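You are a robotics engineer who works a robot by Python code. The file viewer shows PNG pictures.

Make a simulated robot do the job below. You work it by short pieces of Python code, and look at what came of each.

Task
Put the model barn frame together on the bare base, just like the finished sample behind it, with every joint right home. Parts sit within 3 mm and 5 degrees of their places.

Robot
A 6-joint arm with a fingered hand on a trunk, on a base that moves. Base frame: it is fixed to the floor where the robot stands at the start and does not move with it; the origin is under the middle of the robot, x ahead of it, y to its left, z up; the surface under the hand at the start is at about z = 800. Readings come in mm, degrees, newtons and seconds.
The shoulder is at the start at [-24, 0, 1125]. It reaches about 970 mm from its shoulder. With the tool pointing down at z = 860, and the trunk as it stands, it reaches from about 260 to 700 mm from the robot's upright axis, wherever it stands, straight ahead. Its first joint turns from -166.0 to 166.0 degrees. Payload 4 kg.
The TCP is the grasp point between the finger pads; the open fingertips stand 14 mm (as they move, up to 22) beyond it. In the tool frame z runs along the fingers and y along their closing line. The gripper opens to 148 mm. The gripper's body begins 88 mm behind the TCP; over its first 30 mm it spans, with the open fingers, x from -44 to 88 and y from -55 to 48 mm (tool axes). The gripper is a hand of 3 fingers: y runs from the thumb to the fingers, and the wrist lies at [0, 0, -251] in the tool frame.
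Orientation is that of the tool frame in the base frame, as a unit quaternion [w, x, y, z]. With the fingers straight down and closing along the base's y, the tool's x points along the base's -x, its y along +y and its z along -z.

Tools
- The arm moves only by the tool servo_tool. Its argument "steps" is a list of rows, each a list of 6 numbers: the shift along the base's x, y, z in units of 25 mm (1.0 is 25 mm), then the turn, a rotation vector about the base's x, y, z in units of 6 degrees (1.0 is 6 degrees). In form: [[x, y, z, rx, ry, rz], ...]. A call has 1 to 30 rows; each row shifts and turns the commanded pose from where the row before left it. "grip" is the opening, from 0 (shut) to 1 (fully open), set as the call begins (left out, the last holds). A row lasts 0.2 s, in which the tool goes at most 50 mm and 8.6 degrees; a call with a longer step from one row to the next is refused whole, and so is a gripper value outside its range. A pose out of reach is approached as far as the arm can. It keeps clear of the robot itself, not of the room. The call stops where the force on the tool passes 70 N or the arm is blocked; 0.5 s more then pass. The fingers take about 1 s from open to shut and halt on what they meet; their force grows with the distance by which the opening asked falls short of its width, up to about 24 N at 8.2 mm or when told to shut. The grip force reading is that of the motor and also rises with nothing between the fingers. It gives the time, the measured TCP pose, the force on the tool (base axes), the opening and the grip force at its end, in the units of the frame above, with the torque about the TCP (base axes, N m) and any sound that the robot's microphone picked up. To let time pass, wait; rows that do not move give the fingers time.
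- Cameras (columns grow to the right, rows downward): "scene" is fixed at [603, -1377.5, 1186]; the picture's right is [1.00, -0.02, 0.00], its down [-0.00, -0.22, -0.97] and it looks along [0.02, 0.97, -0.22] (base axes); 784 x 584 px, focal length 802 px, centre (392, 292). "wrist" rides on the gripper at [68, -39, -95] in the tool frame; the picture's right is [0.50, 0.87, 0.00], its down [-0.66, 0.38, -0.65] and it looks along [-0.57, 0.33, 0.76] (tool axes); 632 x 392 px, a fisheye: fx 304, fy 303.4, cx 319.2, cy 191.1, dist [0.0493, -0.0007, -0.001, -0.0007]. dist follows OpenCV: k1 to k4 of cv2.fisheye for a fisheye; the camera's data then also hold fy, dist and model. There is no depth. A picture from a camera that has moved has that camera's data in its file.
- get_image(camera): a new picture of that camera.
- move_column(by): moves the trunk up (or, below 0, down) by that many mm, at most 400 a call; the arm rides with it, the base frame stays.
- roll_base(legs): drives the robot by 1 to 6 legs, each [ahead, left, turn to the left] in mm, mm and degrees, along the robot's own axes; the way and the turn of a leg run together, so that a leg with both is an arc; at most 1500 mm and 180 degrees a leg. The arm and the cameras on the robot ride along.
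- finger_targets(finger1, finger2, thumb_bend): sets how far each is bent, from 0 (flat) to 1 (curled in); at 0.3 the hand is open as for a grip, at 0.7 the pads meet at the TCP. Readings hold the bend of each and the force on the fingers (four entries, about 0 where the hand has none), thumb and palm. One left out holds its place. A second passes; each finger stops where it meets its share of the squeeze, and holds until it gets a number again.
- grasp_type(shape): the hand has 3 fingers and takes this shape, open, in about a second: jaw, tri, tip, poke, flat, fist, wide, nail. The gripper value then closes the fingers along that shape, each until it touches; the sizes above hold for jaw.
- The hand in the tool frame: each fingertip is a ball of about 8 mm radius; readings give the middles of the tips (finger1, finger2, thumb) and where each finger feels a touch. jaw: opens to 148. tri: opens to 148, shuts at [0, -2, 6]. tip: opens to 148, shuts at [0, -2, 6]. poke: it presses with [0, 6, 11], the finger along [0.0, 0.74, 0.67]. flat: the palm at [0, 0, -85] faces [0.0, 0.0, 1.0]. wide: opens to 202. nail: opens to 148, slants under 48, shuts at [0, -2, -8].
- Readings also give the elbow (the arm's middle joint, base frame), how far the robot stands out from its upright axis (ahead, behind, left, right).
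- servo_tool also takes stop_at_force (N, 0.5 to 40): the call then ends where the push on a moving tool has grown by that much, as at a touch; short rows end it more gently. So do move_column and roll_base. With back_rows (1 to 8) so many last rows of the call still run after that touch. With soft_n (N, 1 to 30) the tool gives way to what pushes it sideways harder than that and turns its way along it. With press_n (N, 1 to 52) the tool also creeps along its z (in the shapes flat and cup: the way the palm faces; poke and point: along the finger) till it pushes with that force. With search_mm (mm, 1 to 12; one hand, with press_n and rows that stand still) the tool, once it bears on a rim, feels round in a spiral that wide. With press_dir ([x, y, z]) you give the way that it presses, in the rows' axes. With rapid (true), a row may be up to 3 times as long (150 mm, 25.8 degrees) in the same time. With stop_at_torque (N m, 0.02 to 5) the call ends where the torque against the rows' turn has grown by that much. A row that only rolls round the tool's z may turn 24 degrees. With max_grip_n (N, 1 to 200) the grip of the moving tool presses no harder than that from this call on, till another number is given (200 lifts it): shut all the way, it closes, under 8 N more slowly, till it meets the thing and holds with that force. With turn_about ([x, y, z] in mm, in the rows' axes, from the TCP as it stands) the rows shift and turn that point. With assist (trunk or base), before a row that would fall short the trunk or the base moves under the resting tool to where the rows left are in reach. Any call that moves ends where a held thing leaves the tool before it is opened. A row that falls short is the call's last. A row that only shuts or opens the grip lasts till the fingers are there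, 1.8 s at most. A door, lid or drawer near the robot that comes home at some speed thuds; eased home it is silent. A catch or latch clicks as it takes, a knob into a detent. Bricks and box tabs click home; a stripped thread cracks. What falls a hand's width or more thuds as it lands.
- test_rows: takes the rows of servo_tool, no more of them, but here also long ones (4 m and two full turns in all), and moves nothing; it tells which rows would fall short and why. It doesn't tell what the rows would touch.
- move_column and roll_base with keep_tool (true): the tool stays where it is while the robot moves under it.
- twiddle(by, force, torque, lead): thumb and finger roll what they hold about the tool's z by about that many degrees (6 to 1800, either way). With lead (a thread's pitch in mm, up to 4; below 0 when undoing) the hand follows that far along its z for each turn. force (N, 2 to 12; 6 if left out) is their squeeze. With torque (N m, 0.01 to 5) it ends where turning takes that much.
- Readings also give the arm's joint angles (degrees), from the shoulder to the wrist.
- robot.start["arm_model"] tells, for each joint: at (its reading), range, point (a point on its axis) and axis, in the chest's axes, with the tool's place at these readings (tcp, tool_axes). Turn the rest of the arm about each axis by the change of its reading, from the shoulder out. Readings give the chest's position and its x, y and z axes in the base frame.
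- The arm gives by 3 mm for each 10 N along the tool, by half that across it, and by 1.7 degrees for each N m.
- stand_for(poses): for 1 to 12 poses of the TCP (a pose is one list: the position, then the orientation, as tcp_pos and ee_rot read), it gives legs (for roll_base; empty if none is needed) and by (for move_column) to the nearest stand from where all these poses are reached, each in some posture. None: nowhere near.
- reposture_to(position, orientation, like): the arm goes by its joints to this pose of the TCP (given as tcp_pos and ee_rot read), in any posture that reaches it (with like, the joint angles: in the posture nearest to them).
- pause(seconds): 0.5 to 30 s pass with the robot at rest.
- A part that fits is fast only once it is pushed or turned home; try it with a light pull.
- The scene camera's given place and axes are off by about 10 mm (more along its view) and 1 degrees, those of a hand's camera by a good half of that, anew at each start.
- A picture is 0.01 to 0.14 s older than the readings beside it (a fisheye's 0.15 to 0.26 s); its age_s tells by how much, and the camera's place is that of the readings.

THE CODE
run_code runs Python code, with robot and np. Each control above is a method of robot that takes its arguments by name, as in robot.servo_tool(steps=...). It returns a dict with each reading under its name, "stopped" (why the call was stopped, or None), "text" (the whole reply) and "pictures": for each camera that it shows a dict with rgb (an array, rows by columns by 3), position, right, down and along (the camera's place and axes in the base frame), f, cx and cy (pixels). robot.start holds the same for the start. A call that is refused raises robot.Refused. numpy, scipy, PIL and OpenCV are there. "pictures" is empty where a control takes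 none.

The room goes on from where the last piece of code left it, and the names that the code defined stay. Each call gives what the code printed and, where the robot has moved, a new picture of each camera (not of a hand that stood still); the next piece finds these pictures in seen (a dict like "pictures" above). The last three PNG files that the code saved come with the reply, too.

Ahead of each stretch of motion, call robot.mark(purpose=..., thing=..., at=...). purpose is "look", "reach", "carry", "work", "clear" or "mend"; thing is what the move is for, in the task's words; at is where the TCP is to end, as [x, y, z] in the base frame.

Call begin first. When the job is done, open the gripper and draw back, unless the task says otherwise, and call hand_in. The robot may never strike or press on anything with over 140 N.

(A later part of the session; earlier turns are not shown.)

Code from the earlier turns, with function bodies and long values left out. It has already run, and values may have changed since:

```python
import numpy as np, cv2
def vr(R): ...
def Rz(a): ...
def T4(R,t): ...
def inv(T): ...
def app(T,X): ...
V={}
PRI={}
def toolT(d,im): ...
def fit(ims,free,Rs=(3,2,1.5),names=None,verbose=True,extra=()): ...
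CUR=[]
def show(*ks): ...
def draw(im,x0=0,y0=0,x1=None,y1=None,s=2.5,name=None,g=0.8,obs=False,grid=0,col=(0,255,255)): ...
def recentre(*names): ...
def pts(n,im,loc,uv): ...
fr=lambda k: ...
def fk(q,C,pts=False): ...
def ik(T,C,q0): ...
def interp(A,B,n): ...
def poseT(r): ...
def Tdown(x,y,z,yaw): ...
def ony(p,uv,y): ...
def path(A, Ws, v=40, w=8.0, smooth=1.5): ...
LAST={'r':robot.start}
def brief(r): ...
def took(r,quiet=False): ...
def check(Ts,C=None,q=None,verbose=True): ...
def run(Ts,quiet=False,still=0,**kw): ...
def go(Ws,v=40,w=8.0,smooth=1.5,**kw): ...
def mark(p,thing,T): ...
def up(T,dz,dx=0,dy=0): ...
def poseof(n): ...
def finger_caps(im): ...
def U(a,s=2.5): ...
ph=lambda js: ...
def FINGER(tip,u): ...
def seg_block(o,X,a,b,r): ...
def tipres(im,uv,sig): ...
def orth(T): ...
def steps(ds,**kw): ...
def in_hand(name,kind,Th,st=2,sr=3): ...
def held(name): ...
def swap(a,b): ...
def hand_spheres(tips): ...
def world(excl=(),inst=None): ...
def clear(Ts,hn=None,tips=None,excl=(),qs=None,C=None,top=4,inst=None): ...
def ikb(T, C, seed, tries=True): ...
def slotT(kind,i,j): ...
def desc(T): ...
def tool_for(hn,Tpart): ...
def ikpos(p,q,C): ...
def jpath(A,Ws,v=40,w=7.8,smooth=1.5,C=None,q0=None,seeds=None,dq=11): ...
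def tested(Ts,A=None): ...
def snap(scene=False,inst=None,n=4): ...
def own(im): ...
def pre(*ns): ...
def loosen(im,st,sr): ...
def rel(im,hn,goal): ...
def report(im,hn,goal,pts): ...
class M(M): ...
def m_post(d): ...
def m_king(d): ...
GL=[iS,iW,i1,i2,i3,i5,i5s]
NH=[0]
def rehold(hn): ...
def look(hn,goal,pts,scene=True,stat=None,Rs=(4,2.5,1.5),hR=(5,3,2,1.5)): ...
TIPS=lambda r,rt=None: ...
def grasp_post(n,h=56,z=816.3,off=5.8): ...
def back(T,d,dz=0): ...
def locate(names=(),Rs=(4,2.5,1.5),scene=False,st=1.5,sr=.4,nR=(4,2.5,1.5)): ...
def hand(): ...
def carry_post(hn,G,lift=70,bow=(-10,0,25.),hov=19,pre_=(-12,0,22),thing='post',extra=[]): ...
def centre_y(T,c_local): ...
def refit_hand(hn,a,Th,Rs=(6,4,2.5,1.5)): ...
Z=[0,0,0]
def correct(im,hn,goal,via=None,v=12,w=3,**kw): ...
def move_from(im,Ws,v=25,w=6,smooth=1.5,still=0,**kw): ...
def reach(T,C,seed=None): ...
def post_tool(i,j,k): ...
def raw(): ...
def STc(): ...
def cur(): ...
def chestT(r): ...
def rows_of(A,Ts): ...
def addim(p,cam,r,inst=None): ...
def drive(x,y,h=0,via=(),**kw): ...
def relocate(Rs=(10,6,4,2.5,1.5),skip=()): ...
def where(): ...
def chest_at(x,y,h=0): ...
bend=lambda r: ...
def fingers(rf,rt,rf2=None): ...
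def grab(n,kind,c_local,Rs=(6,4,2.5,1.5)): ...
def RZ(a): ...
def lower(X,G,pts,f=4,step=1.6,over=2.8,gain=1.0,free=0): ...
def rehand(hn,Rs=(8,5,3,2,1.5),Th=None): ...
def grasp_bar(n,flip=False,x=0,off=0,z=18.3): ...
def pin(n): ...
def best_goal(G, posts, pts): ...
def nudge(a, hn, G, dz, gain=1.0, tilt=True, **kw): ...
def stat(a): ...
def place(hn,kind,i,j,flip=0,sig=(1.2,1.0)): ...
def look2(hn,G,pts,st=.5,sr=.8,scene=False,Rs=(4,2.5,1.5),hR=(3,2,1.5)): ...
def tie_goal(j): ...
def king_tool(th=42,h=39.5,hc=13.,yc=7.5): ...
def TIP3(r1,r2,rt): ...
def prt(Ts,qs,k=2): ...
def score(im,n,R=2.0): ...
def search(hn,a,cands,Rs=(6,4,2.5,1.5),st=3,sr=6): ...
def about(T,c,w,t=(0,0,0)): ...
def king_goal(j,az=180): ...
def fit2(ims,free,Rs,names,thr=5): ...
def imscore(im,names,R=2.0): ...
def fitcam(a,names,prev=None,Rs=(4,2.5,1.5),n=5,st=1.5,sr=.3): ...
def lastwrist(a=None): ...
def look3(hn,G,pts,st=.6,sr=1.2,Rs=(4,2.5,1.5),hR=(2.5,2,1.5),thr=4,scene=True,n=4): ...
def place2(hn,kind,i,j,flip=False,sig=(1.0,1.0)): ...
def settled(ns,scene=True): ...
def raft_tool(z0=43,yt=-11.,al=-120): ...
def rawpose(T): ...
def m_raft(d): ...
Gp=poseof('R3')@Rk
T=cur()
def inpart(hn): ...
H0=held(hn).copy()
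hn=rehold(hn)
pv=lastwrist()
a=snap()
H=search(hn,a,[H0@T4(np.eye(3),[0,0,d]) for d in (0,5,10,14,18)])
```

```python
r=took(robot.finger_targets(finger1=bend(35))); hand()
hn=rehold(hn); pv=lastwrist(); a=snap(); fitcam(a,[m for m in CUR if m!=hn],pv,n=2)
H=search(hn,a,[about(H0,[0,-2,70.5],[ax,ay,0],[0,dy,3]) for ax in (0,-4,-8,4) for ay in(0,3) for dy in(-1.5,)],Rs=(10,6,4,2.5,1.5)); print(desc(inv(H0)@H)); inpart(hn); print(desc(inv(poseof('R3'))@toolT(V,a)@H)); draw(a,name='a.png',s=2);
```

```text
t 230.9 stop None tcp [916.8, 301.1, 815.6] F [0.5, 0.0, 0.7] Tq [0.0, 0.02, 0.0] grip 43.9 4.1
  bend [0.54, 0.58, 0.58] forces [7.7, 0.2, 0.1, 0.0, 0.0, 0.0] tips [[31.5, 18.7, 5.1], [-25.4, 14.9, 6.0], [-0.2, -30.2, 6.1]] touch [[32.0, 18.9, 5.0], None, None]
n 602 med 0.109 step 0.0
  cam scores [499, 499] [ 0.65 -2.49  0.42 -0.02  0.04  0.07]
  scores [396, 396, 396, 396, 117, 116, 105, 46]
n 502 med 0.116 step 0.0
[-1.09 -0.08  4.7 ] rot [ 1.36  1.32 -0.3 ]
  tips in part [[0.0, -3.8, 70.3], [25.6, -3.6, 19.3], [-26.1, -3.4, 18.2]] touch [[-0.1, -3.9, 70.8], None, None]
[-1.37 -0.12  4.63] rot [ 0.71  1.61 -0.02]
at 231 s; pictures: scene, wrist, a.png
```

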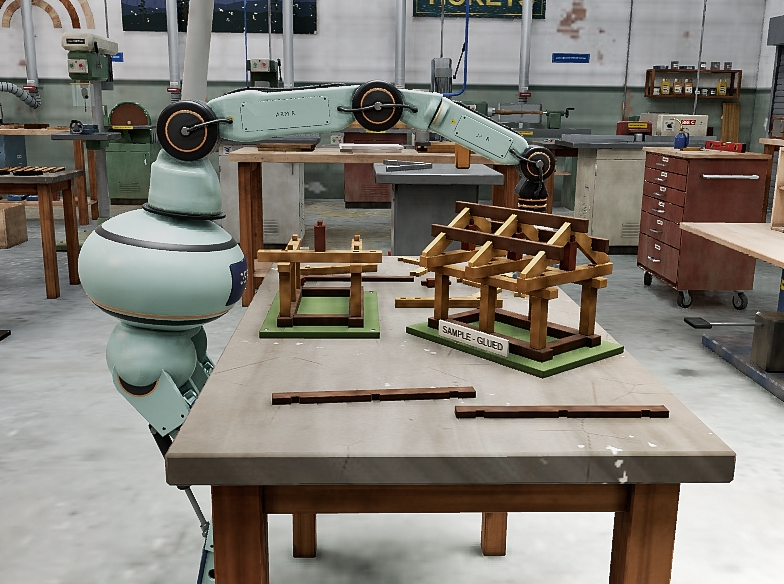

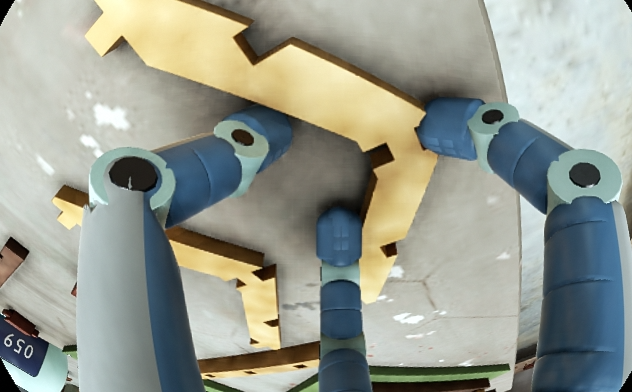

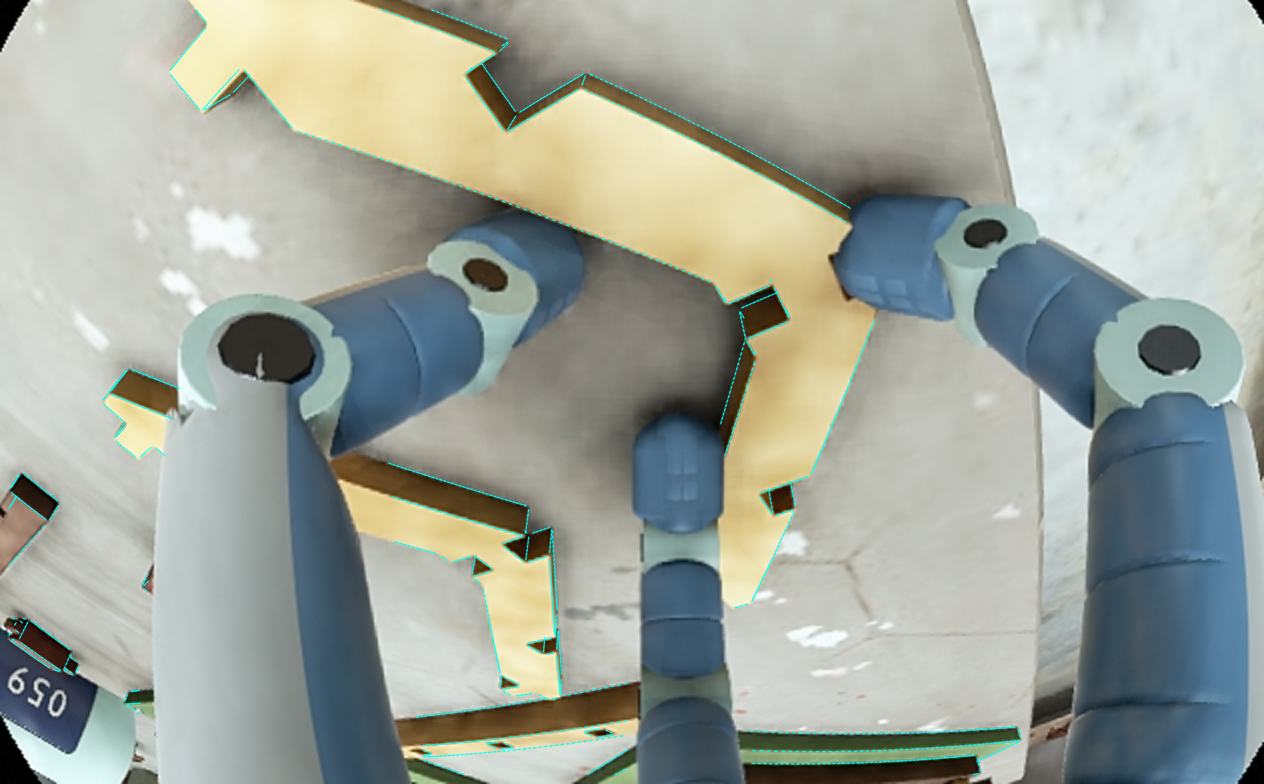

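```python
H1=held(hn).copy(); W=up(cur(),30,-3); mark('mend','rafter pair',W)
r=go([W],v=10,still=2); hand()
hn=rehold(hn); pv=lastwrist(); a=snap(); fitcam(a,[m for m in CUR if m!=hn],pv,n=2)
H=search(hn,a,[about(H1,[0,-3.8,70.3],[ax,0,0]) for ax in (0,5,10,15,21,-5,-10,-15,-21)],Rs=(10,6,4,2.5,1.5)); print(desc(inv(H1)@H)); inpart(hn); print(app(toolT(V,a)@H,[[88,5,-12],[-88,5,-12],[0,5,72]])); draw(a,name='a.png',s=2);
```

```text
t 232.4 stop None tcp [912.3, 301.1, 844.9] F [-0.4, 0.5, 0.6] Tq [0.03, 0.04, 0.0] grip 43.8 3.6
  bend [0.54, 0.58, 0.58] forces [7.8, 0.1, 0.0, 0.1, 0.1, 0.0] tips [[31.5, 18.7, 5.1], [-25.4, 14.9, 6.0], [-0.2, -30.2, 6.1]] touch [[31.9, 18.5, 4.9], None, None]
n 965 med 0.115 step 0.0
  cam scores [796, 796] [ 0.06 -2.17 -0.19  0.    0.06  0.13]
  scores [301, 301, 96, 70, 65, 45, 41, 33, 22]
n 423 med 0.159 step 0.001
[-0.01 22.06  4.41] rot [17.62  0.08 -0.01]
  tips in part [[-0.1, -4.7, 70.6], [25.6, -19.9, 22.0], [-26.1, -20.1, 20.8]] touch [[-0.4, -4.8, 70.9], None, None]
[[874.68 212.1  803.4 ]
 [870.82 388.06 803.4 ]
 [952.46 301.83 829.86]]
at 232 s; pictures: scene, wrist, a.png
```

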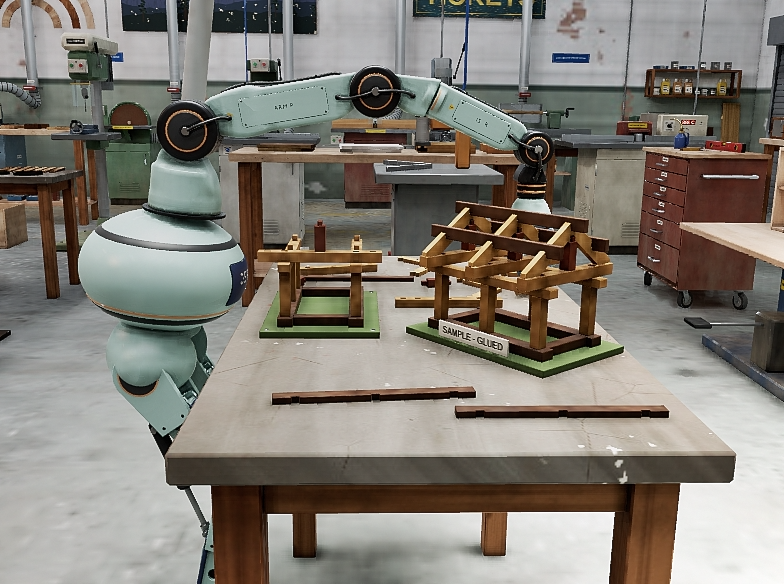

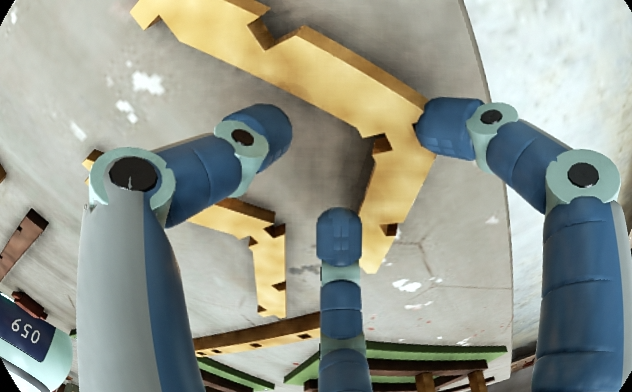

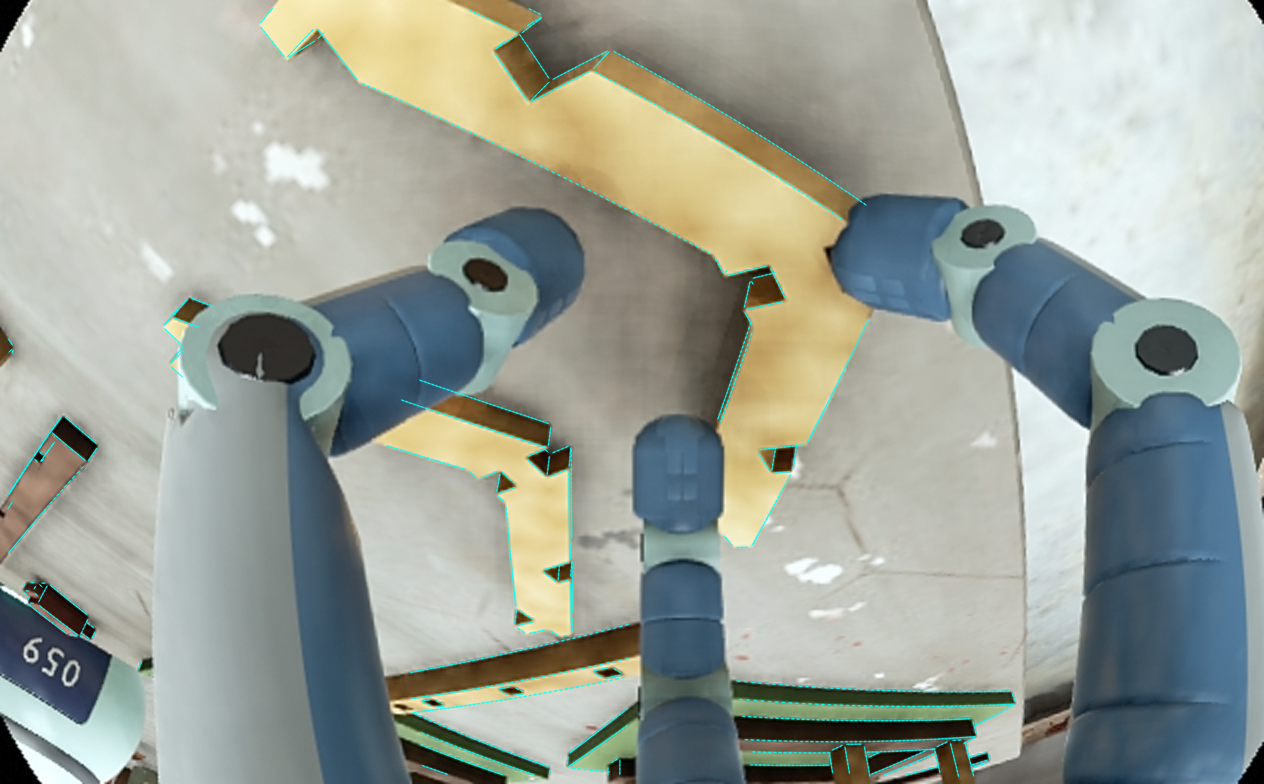

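```python
mark('mend','rafter pair',up(cur(),-20))
r=took(robot.finger_targets(finger1=bend(17))); hand()
r=steps([[0,0,-3]]*2+[[0,0,-2]]*7+[Z],stop_at_force=22); hand()
hn=rehold(hn); pv=lastwrist(); a=snap(); fitcam(a,[m for m in CUR if m!=hn],pv,n=2)
Tt=toolT(V,a); F0=inv(Tt)@poseof('R3')
H=search(hn,a,[F0@T4(np.eye(3),[0,0,d]) for d in(-10,-15,-20,-25)]+[about(H1,[0,-3.8,70.3],[ax,0,0],[0,0,-19]) for ax in (5,10,15,20)],Rs=(10,6,4,2.5,1.5)); inpart(hn); print(app(Tt@H,[[88,5,-12],[-88,5,-12],[0,5,72]])); draw(a,name='a.png',s=2);
```

```text
t 233.3 stop None tcp [912.3, 301.1, 844.8] F [0.6, 0.6, -0.5] Tq [0.01, 0.03, 0.02] grip 37.8 3.9
  bend [0.57, 0.58, 0.58] forces [7.8, 0.1, 0.0, 0.0, 0.0, 0.0] tips [[26.7, 15.2, 7.0], [-25.4, 14.9, 6.0], [-0.2, -30.2, 6.1]] touch [[27.2, 15.9, 6.5], None, None]
t 235.5 stop None tcp [912.9, 302.3, 825.8] F [0.4, -0.2, 0.6] Tq [-0.01, 0.05, 0.02] grip 37.8 5.0
  bend [0.57, 0.58, 0.58] forces [7.8, 0.8, 0.0, 0.0, 0.6, 0.0] tips [[27.2, 16.0, 7.4], [-25.4, 14.9, 6.0], [-0.2, -30.2, 6.1]] touch [[27.3, 16.6, 6.7], [-24.6, 20.1, 10.7], [4.8, -29.9, 10.9]]
n 749 med 0.108 step 0.0
  cam scores [626, 626] [ 0.54 -1.89 -0.12  0.01 -0.01  0.09]
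  scores [60, 37, 35, 25, 19, 18, 13, 9]
n 96 med 0.275 step 0.011
  tips in part [[-4.8, -3.5, 86.3], [23.1, -20.4, 45.0], [-28.1, -16.5, 39.6]] touch [[-4.4, -4.1, 86.9], [27.5, -15.3, 47.1], [-30.1, -10.4, 42.3]]
[[849.24 216.27 771.  ]
 [854.81 391.31 788.5 ]
 [932.3  298.82 803.98]]
at 236 s; pictures: scene, wrist, a.png
```

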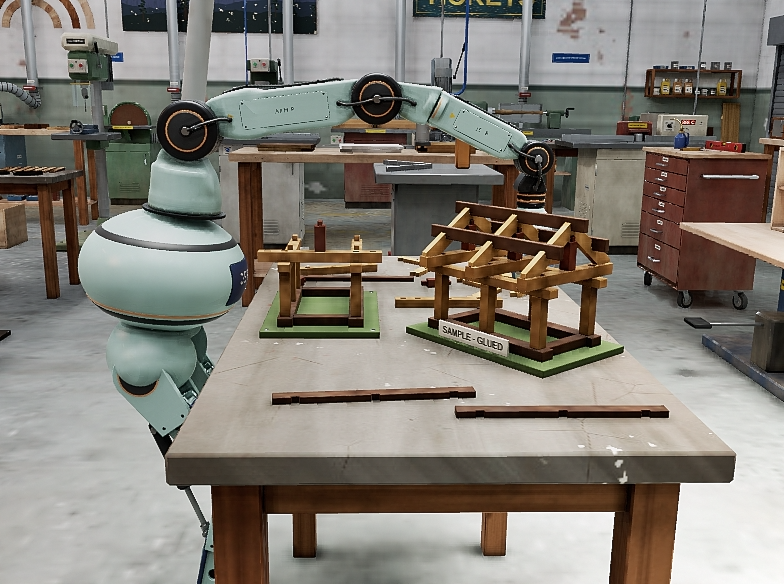

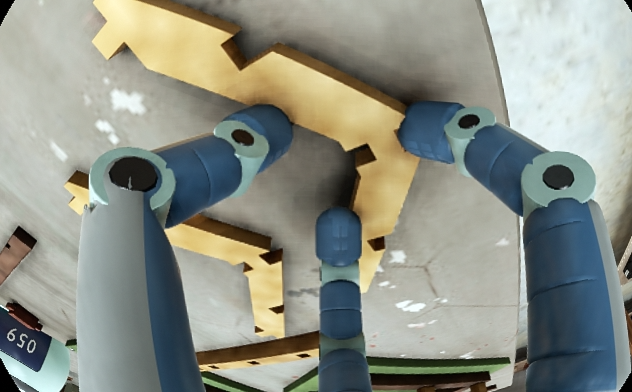

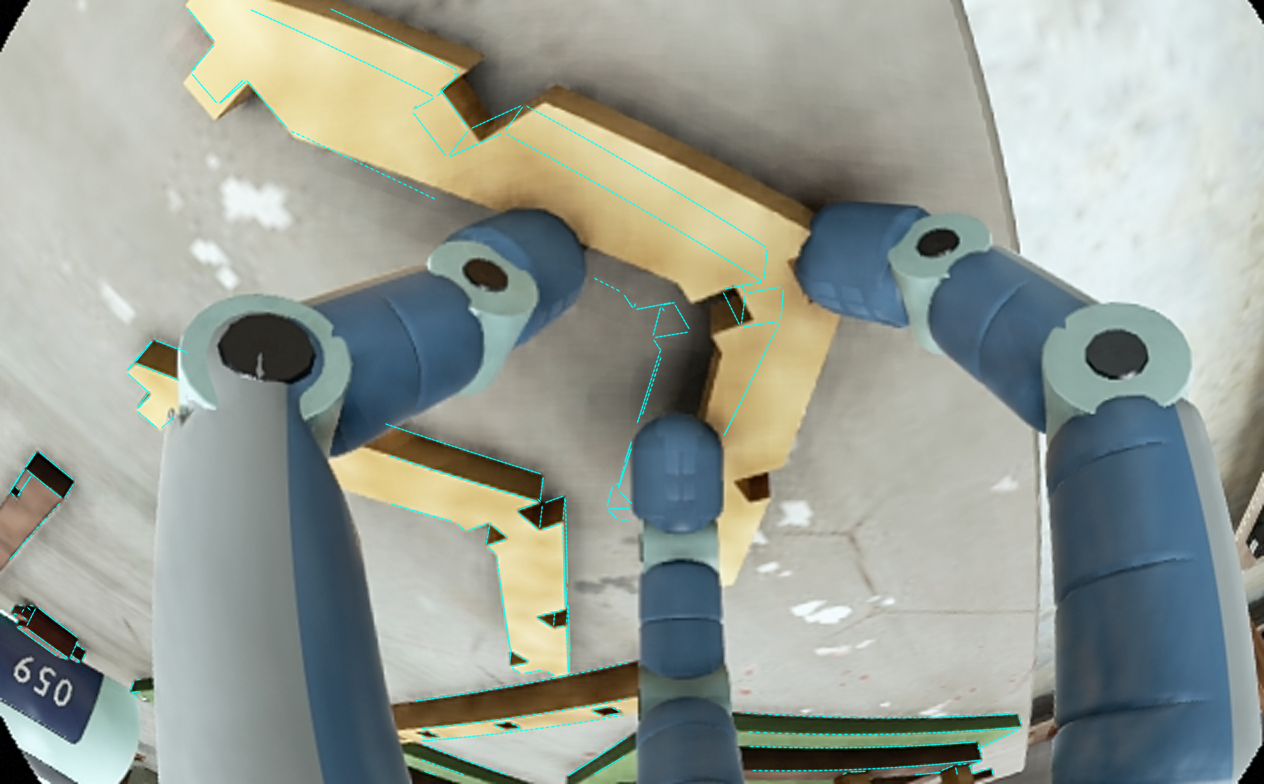

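```python
mark('mend','rafter pair',up(cur(),23))
r=steps([[0,0,5],[0,0,9],[0,0,9],Z,Z]); hand()
r=steps([Z]*5,grip=0.1); hand()
def hinge_fit(hn,angs=(10,15,20,25,30)):
    hn=rehold(hn); pv=lastwrist(); a=snap(); fitcam(a,[m for m in CUR if m!=hn],pv,n=2); tip=np.array(LAST['r']['fingertips'][0]); cs=[]
    for ax in angs:
        H=about(H1,[0,-4.3,70.5],[ax,0,0]); H[:3,3]+=tip-app(H,[0,-4.3,70.5]); cs.append(H)
    H=search(hn,a,cs,Rs=(10,6,4,2.5,1.5)); inpart(hn); print(app(toolT(V,a)@H,[[88,5,-12],[-88,5,-12],[0,5,72]])); draw(a,name='a.png',s=2); return hn,a
hn,a=hinge_fit(hn)
```

```text
t 236.5 stop stopped in row 3: the held thing left the tool; the commanded pose is now the measured one tcp [913.8, 302.8, 832.7] F [0.2, -0.2, -0.7] Tq [-0.01, -0.02, 0.03] grip 37.5 3.8
  bend [0.57, 0.58, 0.58] forces [8.0, 0.0, 0.0, 0.1, 0.0, 0.0] tips [[26.6, 14.9, 6.7], [-25.4, 14.9, 6.0], [-0.2, -30.2, 6.1]] touch [[27.3, 15.0, 6.7], None, None]
t 238.2 stop None tcp [913.7, 302.7, 832.4] F [0.6, 0.2, 0.2] Tq [0.05, -0.01, -0.01] grip 15.6 0.0
  bend [0.66, 0.66, 0.66] forces [0.0, 0.0, 0.0, 0.0, 0.0, 0.0] tips [[13.3, 8.3, 5.0], [-13.0, 7.9, 5.7], [0.5, -14.9, 5.7]] touch None
n 881 med 0.105 step 0.0
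  cam scores [730, 730] [-0.12 -2.34 -0.34 -0.03  0.02  0.04]
  scores [122, 55, 38, 36, 22]
n 176 med 0.16 step 0.022
  tips in part [[1.5, -2.3, 71.9], [14.5, -7.4, 49.6], [-12.0, -6.5, 49.5]] touch []
[[850.03 214.49 796.84]
 [845.62 390.33 802.88]
 [929.45 303.78 819.65]]
at 238 s; pictures: scene, wrist, a.png
```

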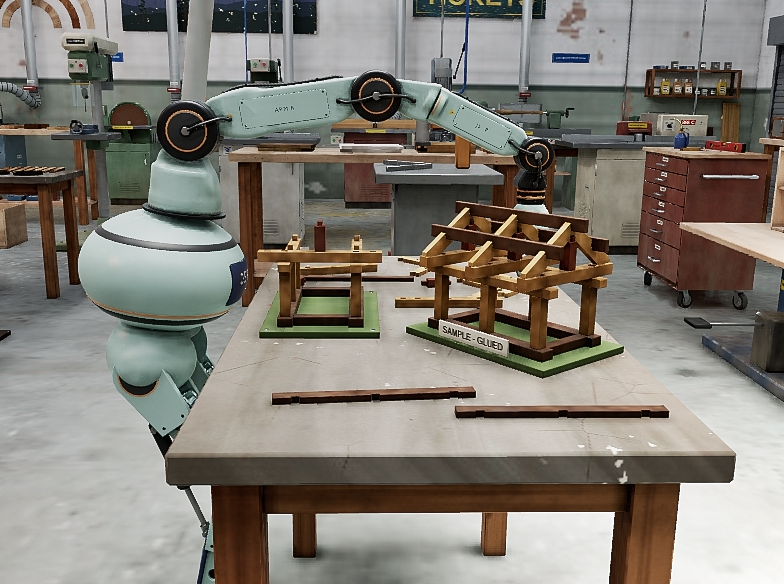

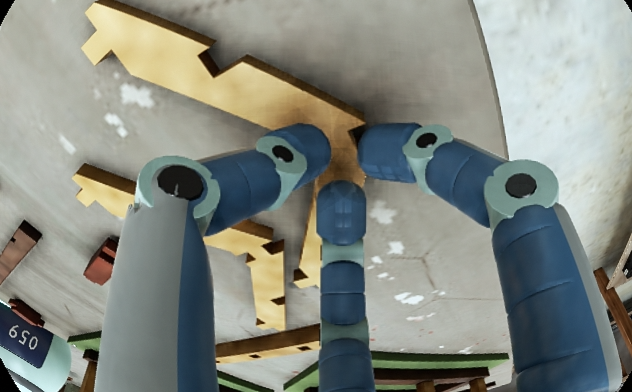

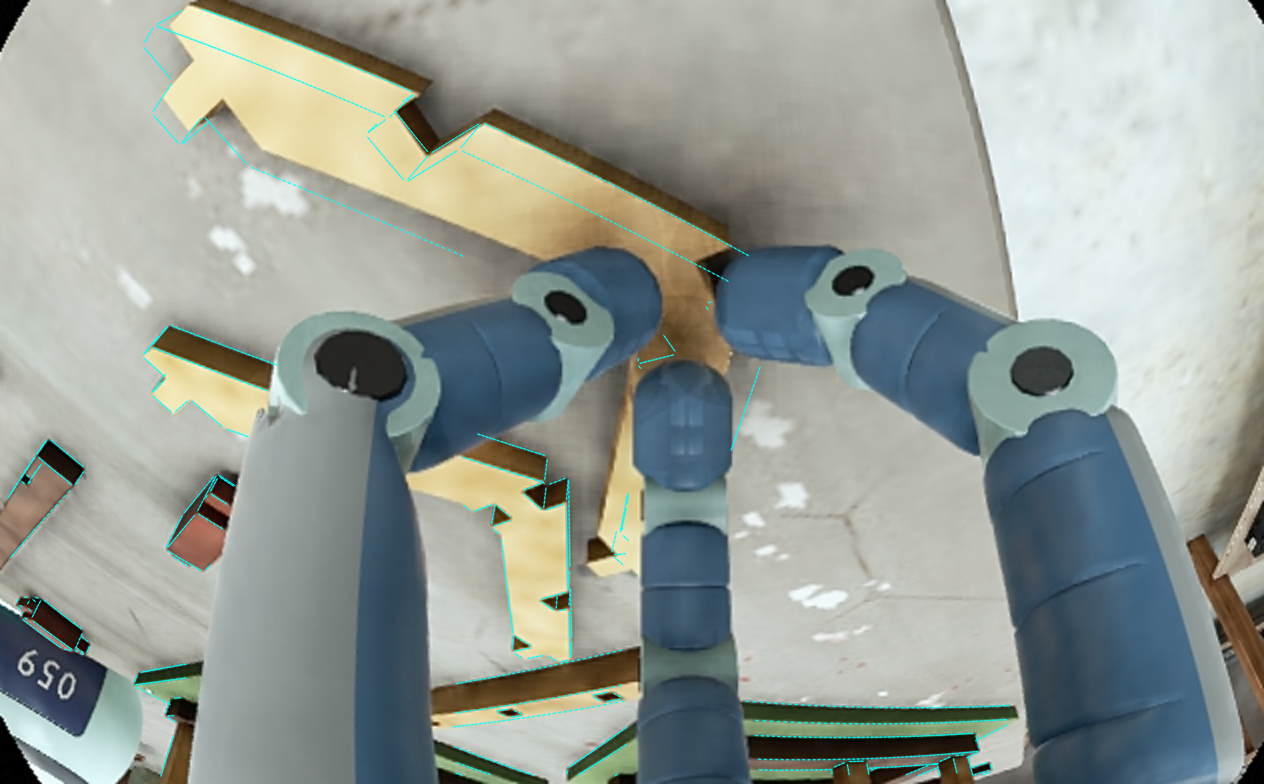

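```python
swap(hn,'R3'); a['inst']=list(CUR); a['obs'].pop(hn,None)
def search_table(n,a,cands,Rs=(10,6,4,2.5,1.5)):
    res=[]
    for c in cands:
        for k,v in zip('xya',c): V[f'{n}.{k}']=v; PRI[f'{n}.{k}']=(v,20)
        fit([a],pre(n),Rs=Rs,names=[n],verbose=False); res.append((score(a,n),[V[f'{n}.{k}'] for k in 'xya']))
    res.sort(key=lambda t:-t[0]); print([round(t[0]) for t in res])
    for k,v in zip('xya',res[0][1]): V[f'{n}.{k}']=v; PRI[f'{n}.{k}']=(v,20)
    fit([a],pre(n),Rs=(1.5,),names=[n]); show(n)
search_table('R3',a,[(x,302,al) for x in(858,862,866,870) for al in(-88,-91)]); draw(a,name='a.png',s=2)
def leg_tool(g=1,xt=30.,rt=14.5,ty=-10.):
    # jaw grip across leg g (+1/-1): thumb under it at x=xt, two fingers on its top edge
    k=(V['r_k']+V['r_kb'])/2*0+V['r_k']; nn=np.array([g*k,0,1])/np.hypot(k,1); ct=np.array([g*xt,0,V['r_bot']-V['r_kb']*xt])
    o=ct-4.4*nn+rt*nn; R=np.array([np.cross(nn,[0,1,0]),nn,[0,1,0]]).T
    return T4(R,o+[0,ty,0])
C=chestT(LAST['r'])
for g in(1,-1):
    Lk=leg_tool(g); print('leg',g,app(Lk,[[31,21.5,6],[-31,21.5,6],[0,-14.5,6]]).round(1).tolist(),'cam',app(Lk,[73,-42,-103]).round())
    print('  pick',[reach(poseof(n_)@Lk,C) for n_ in('R3','R2','R1')])
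    for j in(-1,0,1):
        Tg=slotT('raft',0,j)@RZ(180)@Lk; print('  ',j,reach(Tg,C),reach(up(Tg,40),C))
    Tg=slotT('raft',0,-1)@RZ(180)@Lk; clear([Tg],tips=[[31,21.5,6],[-31,21.5,6],[0,-14.5,6]],top=6);clear([Tg],tips=TIPS(50,17.5),top=6)
```

```text
[389, 389, 389, 15, 15, 13, 13, 11]
n 500 med 0.141 step 0.001
R3.x=853.89(0.03)  R3.y=303.38(0.03)  R3.a=-91.81(0.03)
leg 1 [[22.1, -4.0, 72.6], [73.4, -4.0, 37.8], [27.5, -4.0, 25.4]] cam [ -48. -113.   44.]
  pick [[[0, 62, 0, 54, 0, 57, 36]], [[4, 51, 0, 78, 1, 44, 28]], [[-22, 43, 0, 98, -5, 33, 52]]]
   -1 [[14, 46, 0, 146, 75, -93, 53], [14, 46, 0, 146, -105, 93, -127]] []
   0 [[-10, 46, 0, 147, 98, -88, 55], [-10, 46, 0, 147, -82, 88, -125]] []
   1 [[-31, 46, 0, 141, 119, -87, 48], [-30, 46, 0, 141, -61, 87, -132]] [[-31, 38, 0, 144, 120, -89, 44], [-31, 38, 0, 144, -60, 89, -136]]
  clear: Bking0-1-th1 2.1 @0, Bplate-10-wr 3.0 @0, Btie0-1-th1 4.1 @0, Bpost-11-wr 6.8 @0, Bpost-10-palm 15.5 @0, Bpost10-cam 31.5 @0
  clear: Bking0-1-th1 0.8 @0, Btie0-1-th1 1.9 @0, Bplate-10-wr 3.0 @0, Bpost-11-wr 6.8 @0, Bpost-10-palm 15.5 @0, Bpost10-cam 31.5 @0
leg -1 [[-73.4, -4.0, 37.8], [-22.1, -4.0, 72.6], [-27.5, -4.0, 25.4]] cam [ -72. -113.  -38.]
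  pick [[[-6, 63, 0, 51, -1, 59, -26]], [[-3, 50, 0, 79, 0, 43, -33]], [[-29, 46, 0, 92, -6, 36, -8]]]
   -1 [[11, 45, 0, 135, -102, 90, 153], [10, 45, 0, 135, 78, -90, -27]] [[11, 37, 0, 137, -102, 89, 148], [11, 37, 0, 137, 78, -89, -32]]
   0 [[-8, 45, 0, 136, -84, 90, 154], [-8, 45, 0, 136, 96, -90, -27]] [[-8, 37, 0, 138, -84, 91, 149], [-8, 37, 0, 138, 96, -91, -31]]
   1 [[-25, 45, 0, 131, -67, 92, 150], [-25, 45, 0, 131, 113, -92, -30]] [[-25, 38, 0, 133, -66, 94, 146], [-25, 38, 0, 133, 114, -94, -34]]
  clear: Bpost10-cam -16.7 @0, Bplate10-cam -16.3 @0, Bking0-1-th1 2.5 @0, Btie0-1-th1 4.1 @0, Bpost11-wr 7.0 @0, Bpost1-1-th2 32.2 @0
  clear: Bpost10-cam -16.7 @0, Bplate10-cam -16.3 @0, Bking0-1-th1 1.2 @0, Btie0-1-th1 1.9 @0, Bpost11-wr 7.0 @0, Bpost1-1-th2 31.9 @0
at 238 s; pictures: a.png
```

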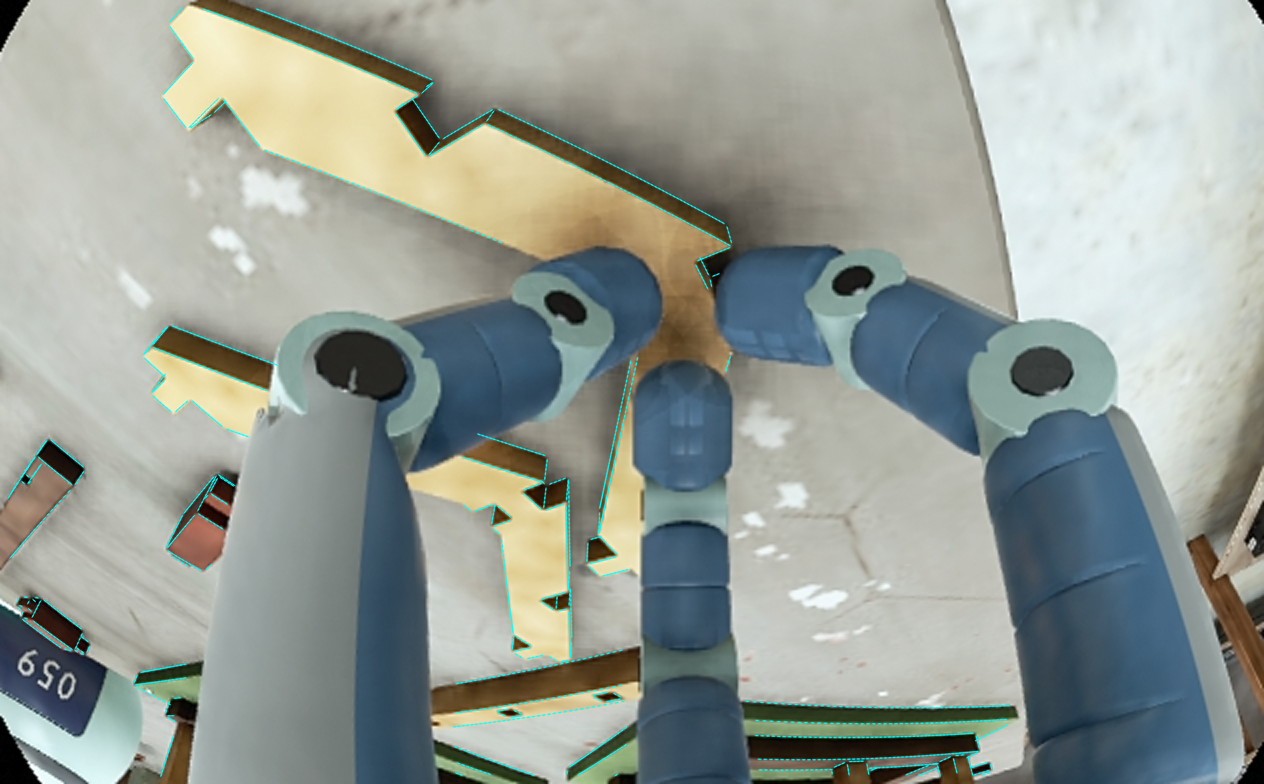

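```python
Lk=leg_tool(1,30.,9.6); print(app(Lk,[[29,20.5,6],[-29,20.5,6],[0,-9.6,6]]).round(1).tolist())
for st in ((211,263),(215,263),(205,263)):
    C=chest_at(*st); C[2,3]-=1.5; print(st,'pick',[reach(poseof(n_)@Lk,C) for n_ in('R3','R2','R1')])
    for j in(-1,0,1):
        Tg=slotT('raft',0,j)@RZ(180)@Lk; print('  ',j,reach(Tg,C),reach(up(Tg,40),C))
    for th in (42,38):
        K_=king_tool(th,38,13.5)@RZ(-120); print('  king',th,[reach(poseof(n_)@K_,C) for n_ in('K2','K3')],reach(up(poseof('K3')@K_,30),C))
```

```text
[[20.5, -4.0, 66.6], [68.4, -4.0, 34.0], [27.5, -4.0, 25.4]]
(211, 263) pick [[[0, 68, 0, 40, 0, 64, 37]], [[4, 54, 0, 70, 1, 48, 28]], [[-21, 45, 0, 92, -5, 36, 51]]]
   -1 [[12, 46, 0, 140, 76, -92, 48], [12, 46, 0, 140, -104, 92, -132]] [[12, 38, 0, 143, 76, -91, 43], [12, 38, 0, 143, -104, 91, -137]]
   0 [[-9, 46, 0, 141, 97, -89, 49], [-9, 46, 0, 141, -83, 89, -131]] [[-9, 38, 0, 144, 97, -90, 44], [-9, 38, 0, 144, -83, 90, -136]]
   1 [[-28, 46, 0, 136, 116, -89, 44], [-28, 46, 0, 136, -64, 89, -136]] [[-28, 39, 0, 139, 116, -91, 40], [-28, 39, 0, 139, -64, 91, -140]]
  king 42 [[[-32, 40, 0, 132, -42, 46, -117], [-32, 40, 0, 132, 138, -46, 63]], [[-5, 85, 0, 14, -5, 115, -126]]] [[-5, 78, 0, 24, -5, 113, -125]]
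  king 38 [[[-31, 38, 0, 134, -44, 42, -117], [-31, 38, 0, 134, 136, -42, 63]], [[-5, 74, 0, 36, -4, 101, -125]]] [[-5, 70, 0, 38, -4, 102, -125]]
(215, 263) pick [[[0, 67, 0, 42, 0, 63, 37]], [[4, 54, 0, 72, 1, 47, 28]], [[-22, 45, 0, 93, -5, 35, 51]]]
   -1 [[12, 46, 0, 141, 76, -92, 48], [12, 46, 0, 141, -104, 92, -131]] [[12, 38, 0, 144, 76, -91, 44], [13, 38, 0, 144, -104, 91, -136]]
   0 [[-9, 46, 0, 142, 97, -89, 50], [-9, 46, 0, 142, -83, 89, -130]] [[-9, 38, 0, 145, 97, -90, 45], [-9, 38, 0, 145, -83, 90, -135]]
   1 [[-28, 46, 0, 137, 116, -89, 45], [-28, 46, 0, 137, -64, 89, -135]] [[-28, 39, 0, 140, 117, -91, 40], [-28, 39, 0, 140, -63, 91, -140]]
  king 42 [[[-32, 40, 0, 132, -42, 45, -117], [-32, 40, 0, 132, 138, -45, 63]], [[-5, 81, 0, 23, -5, 111, -125]]] [[-5, 76, 0, 29, -4, 110, -125]]
  king 38 [[[-31, 38, 0, 135, -44, 41, -116], [-31, 38, 0, 135, 136, -41, 64]], [[-5, 73, 0, 38, -4, 99, -125]]] [[-5, 69, 0, 41, -4, 100, -125]]
(205, 263) pick [[[0, 70, 0, 35, 0, 67, 37]], [[4, 55, 0, 68, 1, 49, 29]], [[-21, 46, 0, 90, -5, 37, 50]]]
   -1 [[12, 46, 0, 139, 76, -91, 47], [12, 46, 0, 139, -104, 91, -133]] [[12, 38, 0, 142, 76, -90, 42], [12, 38, 0, 142, -104, 90, -138]]
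   0 [[-8, 46, 0, 140, 97, -90, 48], [-8, 46, 0, 140, -83, 90, -132]] [[-9, 38, 0, 143, 97, -90, 43], [-8, 38, 0, 143, -83, 90, -137]]
   1 [[-27, 46, 0, 135, 115, -90, 43], [-27, 46, 0, 136, -65, 90, -137]] [[-28, 39, 0, 138, 116, -92, 39], [-28, 39, 0, 138, -64, 92, -141]]
  king 42 [[[-31, 40, 0, 131, -42, 46, -118], [-31, 40, 0, 131, 138, -46, 62]], []] []
  king 38 [[[-30, 38, 0, 133, -44, 42, -118], [-30, 38, 0, 133, 136, -42, 62]], [[-5, 76, 0, 30, -4, 104, -125]]] [[-5, 72, 0, 34, -4, 104, -125]]
at 238 s; pictures: none, as the robot has not moved
```

```python
Lk=leg_tool(1,30.,12.,-10.3); Gp=poseof('R3')@Lk; Hp=up(Gp,30,28); A=cur()
Ts=path(A,[up(A,10),Hp],v=[10,14],w=7); qs,_=check(Ts); c=clear(Ts,qs=qs,tips=TIPS(52)); ok=tested(Ts); clear([Gp],tips=TIPS(52))
if ok and c>5:
    mark('reach','rafter pair',Gp); r=run(Ts,grip=0.595); r=drive(213,263.3); a=relocate(); print(where())
    a=locate(['R3']); GL.append(a); print(desc(toolT(V,a)),desc(Gp)); draw(a,name='a.png',s=2)
```

```text
rows 6 err 0.0 min [-3. 65.  0. 41. -1. 65. 36.] max [-0. 66.  0. 42. -0. 66. 61.] end [-0. 65.  0. 41. -0. 66. 36.] dq 7.0
  clear: R3-th2 9.7 @0, table-th2 19.7 @0, R2-f22 23.5 @0, T2-f21 99.9 @5
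  test: every row is in reach
  clear: table-f12 -0.2 @0, R3-f12 2.3 @0, R2-th2 6.2 @0, T2-f21 75.4 @0
t 239.7 stop None tcp [915.1, 270.2, 845.8] F [0.1, 0.7, 0.4] Tq [0.01, -0.03, 0.01] grip 87.6 0.0
t 240.9 stop None tcp [887.0, 271.5, 846.7] F [-0.1, -0.1, 0.5] Tq [0.01, -0.02, 0.0] grip 87.6 0.0
  legs [[-27.9, 1.2, 0.0]] at [212.2, 266.2, 0.1] dt 1.2 chest [157.3, 265.1, 1130.0]
n 1647 med 0.172 step 0.002
n 1648 med 0.152 step 0.013
st4.x=1.11(0.70)  st4.y=0.52(2.31)  st4.z=-2.15(0.57)  st4.a=-0.07(0.19)  im138.0=0.02(0.70)  im138.1=-0.01(0.70)  im138.2=0.55(0.57)  im138.3=0.12(0.02)  im138.4=-0.07(0.01)  im138.5=0.02(0.19)
(np.float64(213.41081484669596), np.float64(265.20804501297596), np.float64(0.23291898697976535))
n 1281 med 0.152 step 0.001
im139.0=0.07(0.04)  im139.1=-0.07(0.04)  im139.2=0.58(0.07)  im139.3=0.12(0.02)  im139.4=-0.08(0.01)  im139.5=0.01(0.01)
n 366 med 0.137 step 0.0
R3.x=853.85(0.03)  R3.y=303.52(0.04)  R3.a=-91.80(0.04)
[888.2  271.79 843.85] rot [160.53  81.24   0.07] [888.16 268.01 814.39] rot [160.4   81.68   0.  ]
at 241 s; pictures: scene, wrist, a.png
```

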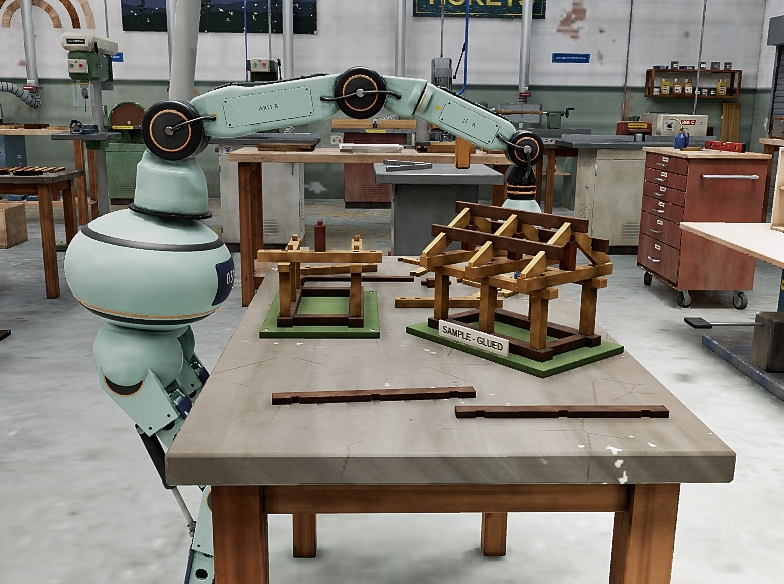

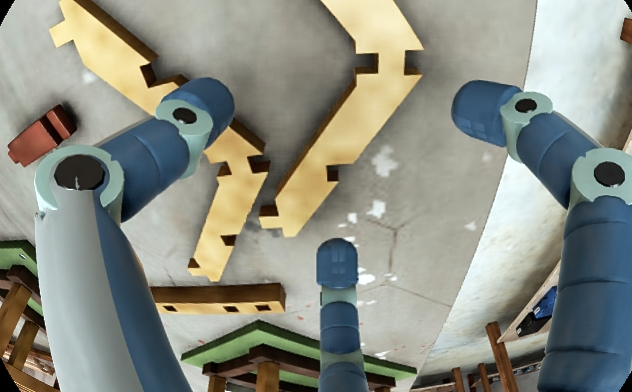

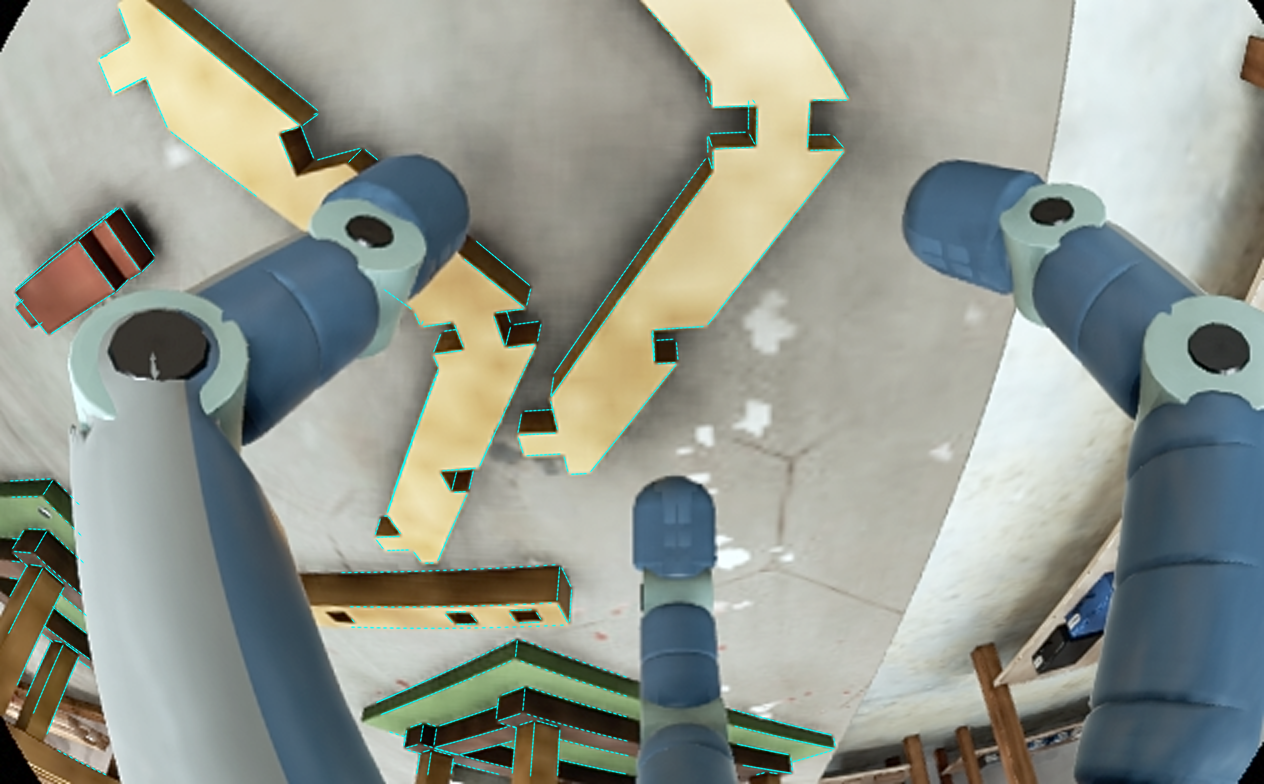

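```python
def touch_down(a,Gp,pre_=10):
    Tt=toolT(V,a); Ts=path(Tt,[up(Gp,pre_),up(Gp,2.5)],v=[10,5],smooth=1)+[up(Gp,z) for z in (1.5,.6,-.2,-1,-1.8)]
    return took(robot.servo_tool(steps=rows_of(Tt,Ts),stop_at_force=2.0))
Gp=poseof('R3')@Lk
r=touch_down(a,Gp); a=locate([]); T=toolT(V,a); print(T[:3,3]-Gp[:3,3],vr(T[:3,:3]@Gp[:3,:3].T),'z',T[2,3]-V['tz'])
r=fingers(35.5,7)
def grab2(n,kind,cands,Rs=(8,5,3,2,1.5)):
    pv=lastwrist(); a=snap(); fitcam(a,[m for m in CUR if m!=n],pv,n=2)
    NH[0]+=1; hn=n+'h%d_'%NH[0]; Th=inv(toolT(V,a))@poseof(n); in_hand(hn,kind,Th); swap(n,hn); a['inst']=list(CUR)
    H=search(hn,a,[f(Th) for f in cands],Rs=Rs); print('  shifted',desc(inv(Th)@H),'z',toolT(V,a)[2,3]-V['tz']); inpart(hn); return hn,a
def shy(d,rz=0): return lambda T: T4(Rz(rz),[0,d,0])@T
hn,a=grab2('R3','raft',[shy(d) for d in (0,2.5,5)]); draw(a,name='a.png',s=2);
```

```text
t 243.3 stop None tcp [886.6, 268.1, 815.7] F [-0.5, 0.1, -0.3] Tq [-0.01, -0.01, 0.01] grip 87.6 0.0
n 1408 med 0.155 step 0.001
im140.0=-0.42(0.02)  im140.1=-1.82(0.02)  im140.2=-0.60(0.03)  im140.3=0.08(0.02)  im140.4=0.05(0.01)  im140.5=0.01(0.01)
[-1.5  -0.2   0.11] [-0.06 -0.13 -0.31] z 15.406752098852735
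t 244.5 stop None tcp [885.1, 270.3, 820.0] F [-3.7, 3.2, 12.1] Tq [0.34, 0.48, -0.03] grip 45.9 6.4
  bend [0.55, 0.55, 0.65] forces [0.1, 0.0, 0.0, 0.0, 12.7, 0.0] tips [[31.4, 17.7, 6.5], [-30.1, 17.9, 5.6], [0.1, -33.2, 12.7]] touch [None, None, [-1.4, -38.1, 20.6]]
n 992 med 0.211 step 0.002
  cam scores [628, 609] [-0.92  0.71 -1.59 -0.01  0.07  0.09]
  scores [76, 12, 10]
n 189 med 0.608 step 0.041
  shifted [ 0.14  5.97 -3.04] rot [ 2.47 -0.61 -3.01] z 20.574813895681814
  tips in part [[19.0, -11.0, 68.6], [69.4, -10.5, 33.3], [15.0, -8.2, 8.7]] touch [None, None, [12.9, -0.7, 3.4]]
at 245 s; pictures: scene, wrist, a.png
```

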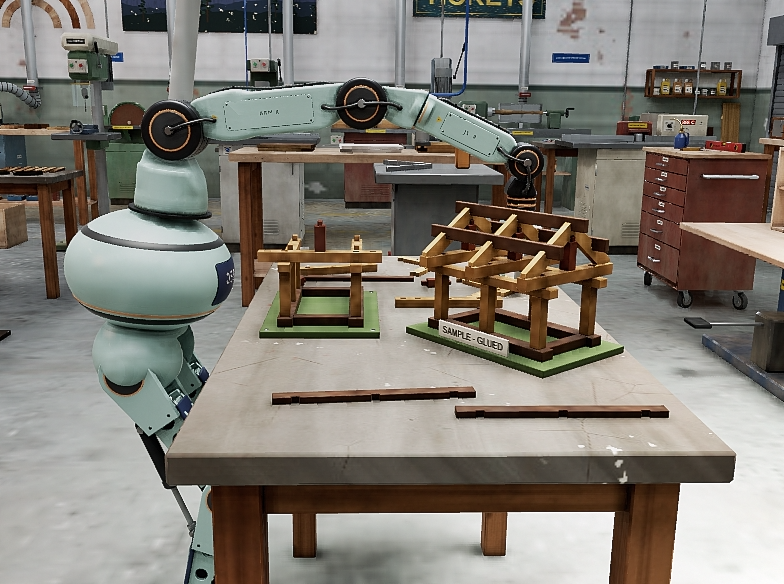

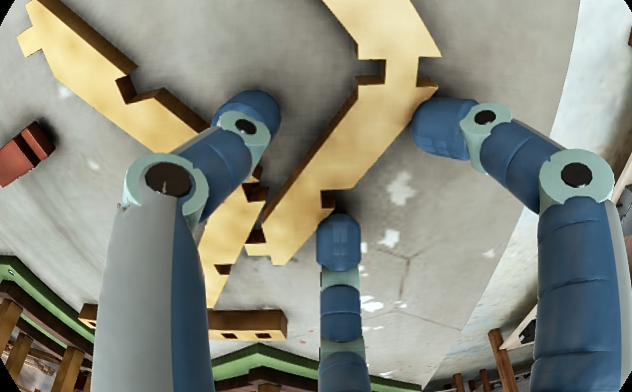

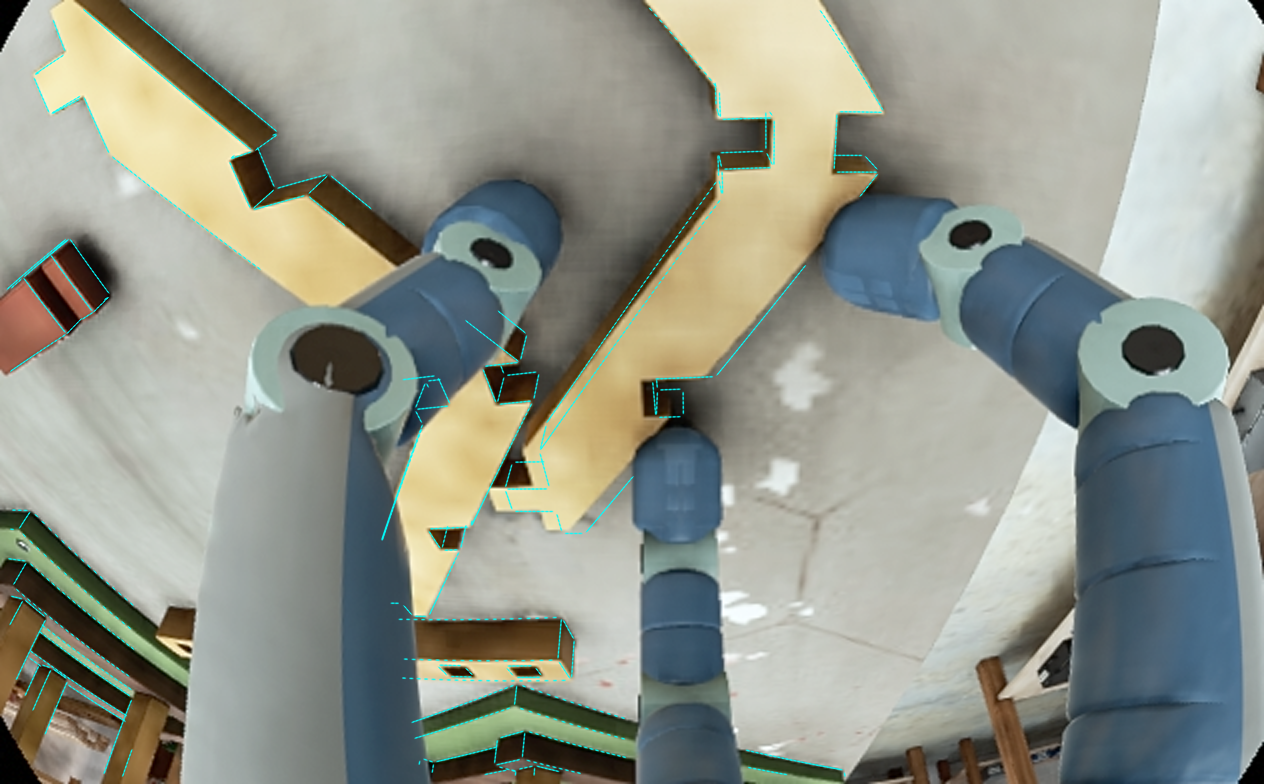

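```python
swap(hn,'R3'); mark('mend','rafter pair',Gp)
r=took(robot.finger_targets(thumb_bend=bend(30))); hand()
a=locate(['R3']); T=toolT(V,a); print(T[:3,3]-(poseof('R3')@Lk)[:3,3],vr(T[:3,:3]@(poseof('R3')@Lk)[:3,:3].T),'z',T[2,3]-V['tz'])
print(app(inv(poseof('R3'))@T,LAST['r']['fingertips']))
```

```text
t 245.6 stop None tcp [886.3, 268.4, 817.0] F [0.1, -0.6, 5.4] Tq [0.2, 0.23, -0.03] grip 65.1 3.4
  bend [0.55, 0.55, 0.53] forces [0.1, 0.0, 0.0, 0.2, 5.2, 0.0] tips [[31.4, 17.7, 6.5], [-30.1, 17.9, 5.6], [-0.4, -56.6, 11.1]] touch [None, None, [-1.3, -60.9, 18.0]]
n 989 med 0.324 step 0.019
im142.0=-0.16(0.06)  im142.1=0.51(0.04)  im142.2=-1.01(0.07)  im142.3=-0.03(0.02)  im142.4=0.17(0.02)  im142.5=0.18(0.02)
n 21 med 0.545 step 0.034
R3.x=853.59(0.19)  R3.y=305.02(0.12)  R3.a=-92.22(0.16)
[ 0.74 -1.38  1.39] [ 0.3  -0.01  0.43] z 16.684769464132387
[[ 19.34  -5.27  68.33]
 [ 70.57  -5.91  34.3 ]
 [  4.43  -0.75 -11.1 ]]
at 246 s; pictures: scene, wrist
```

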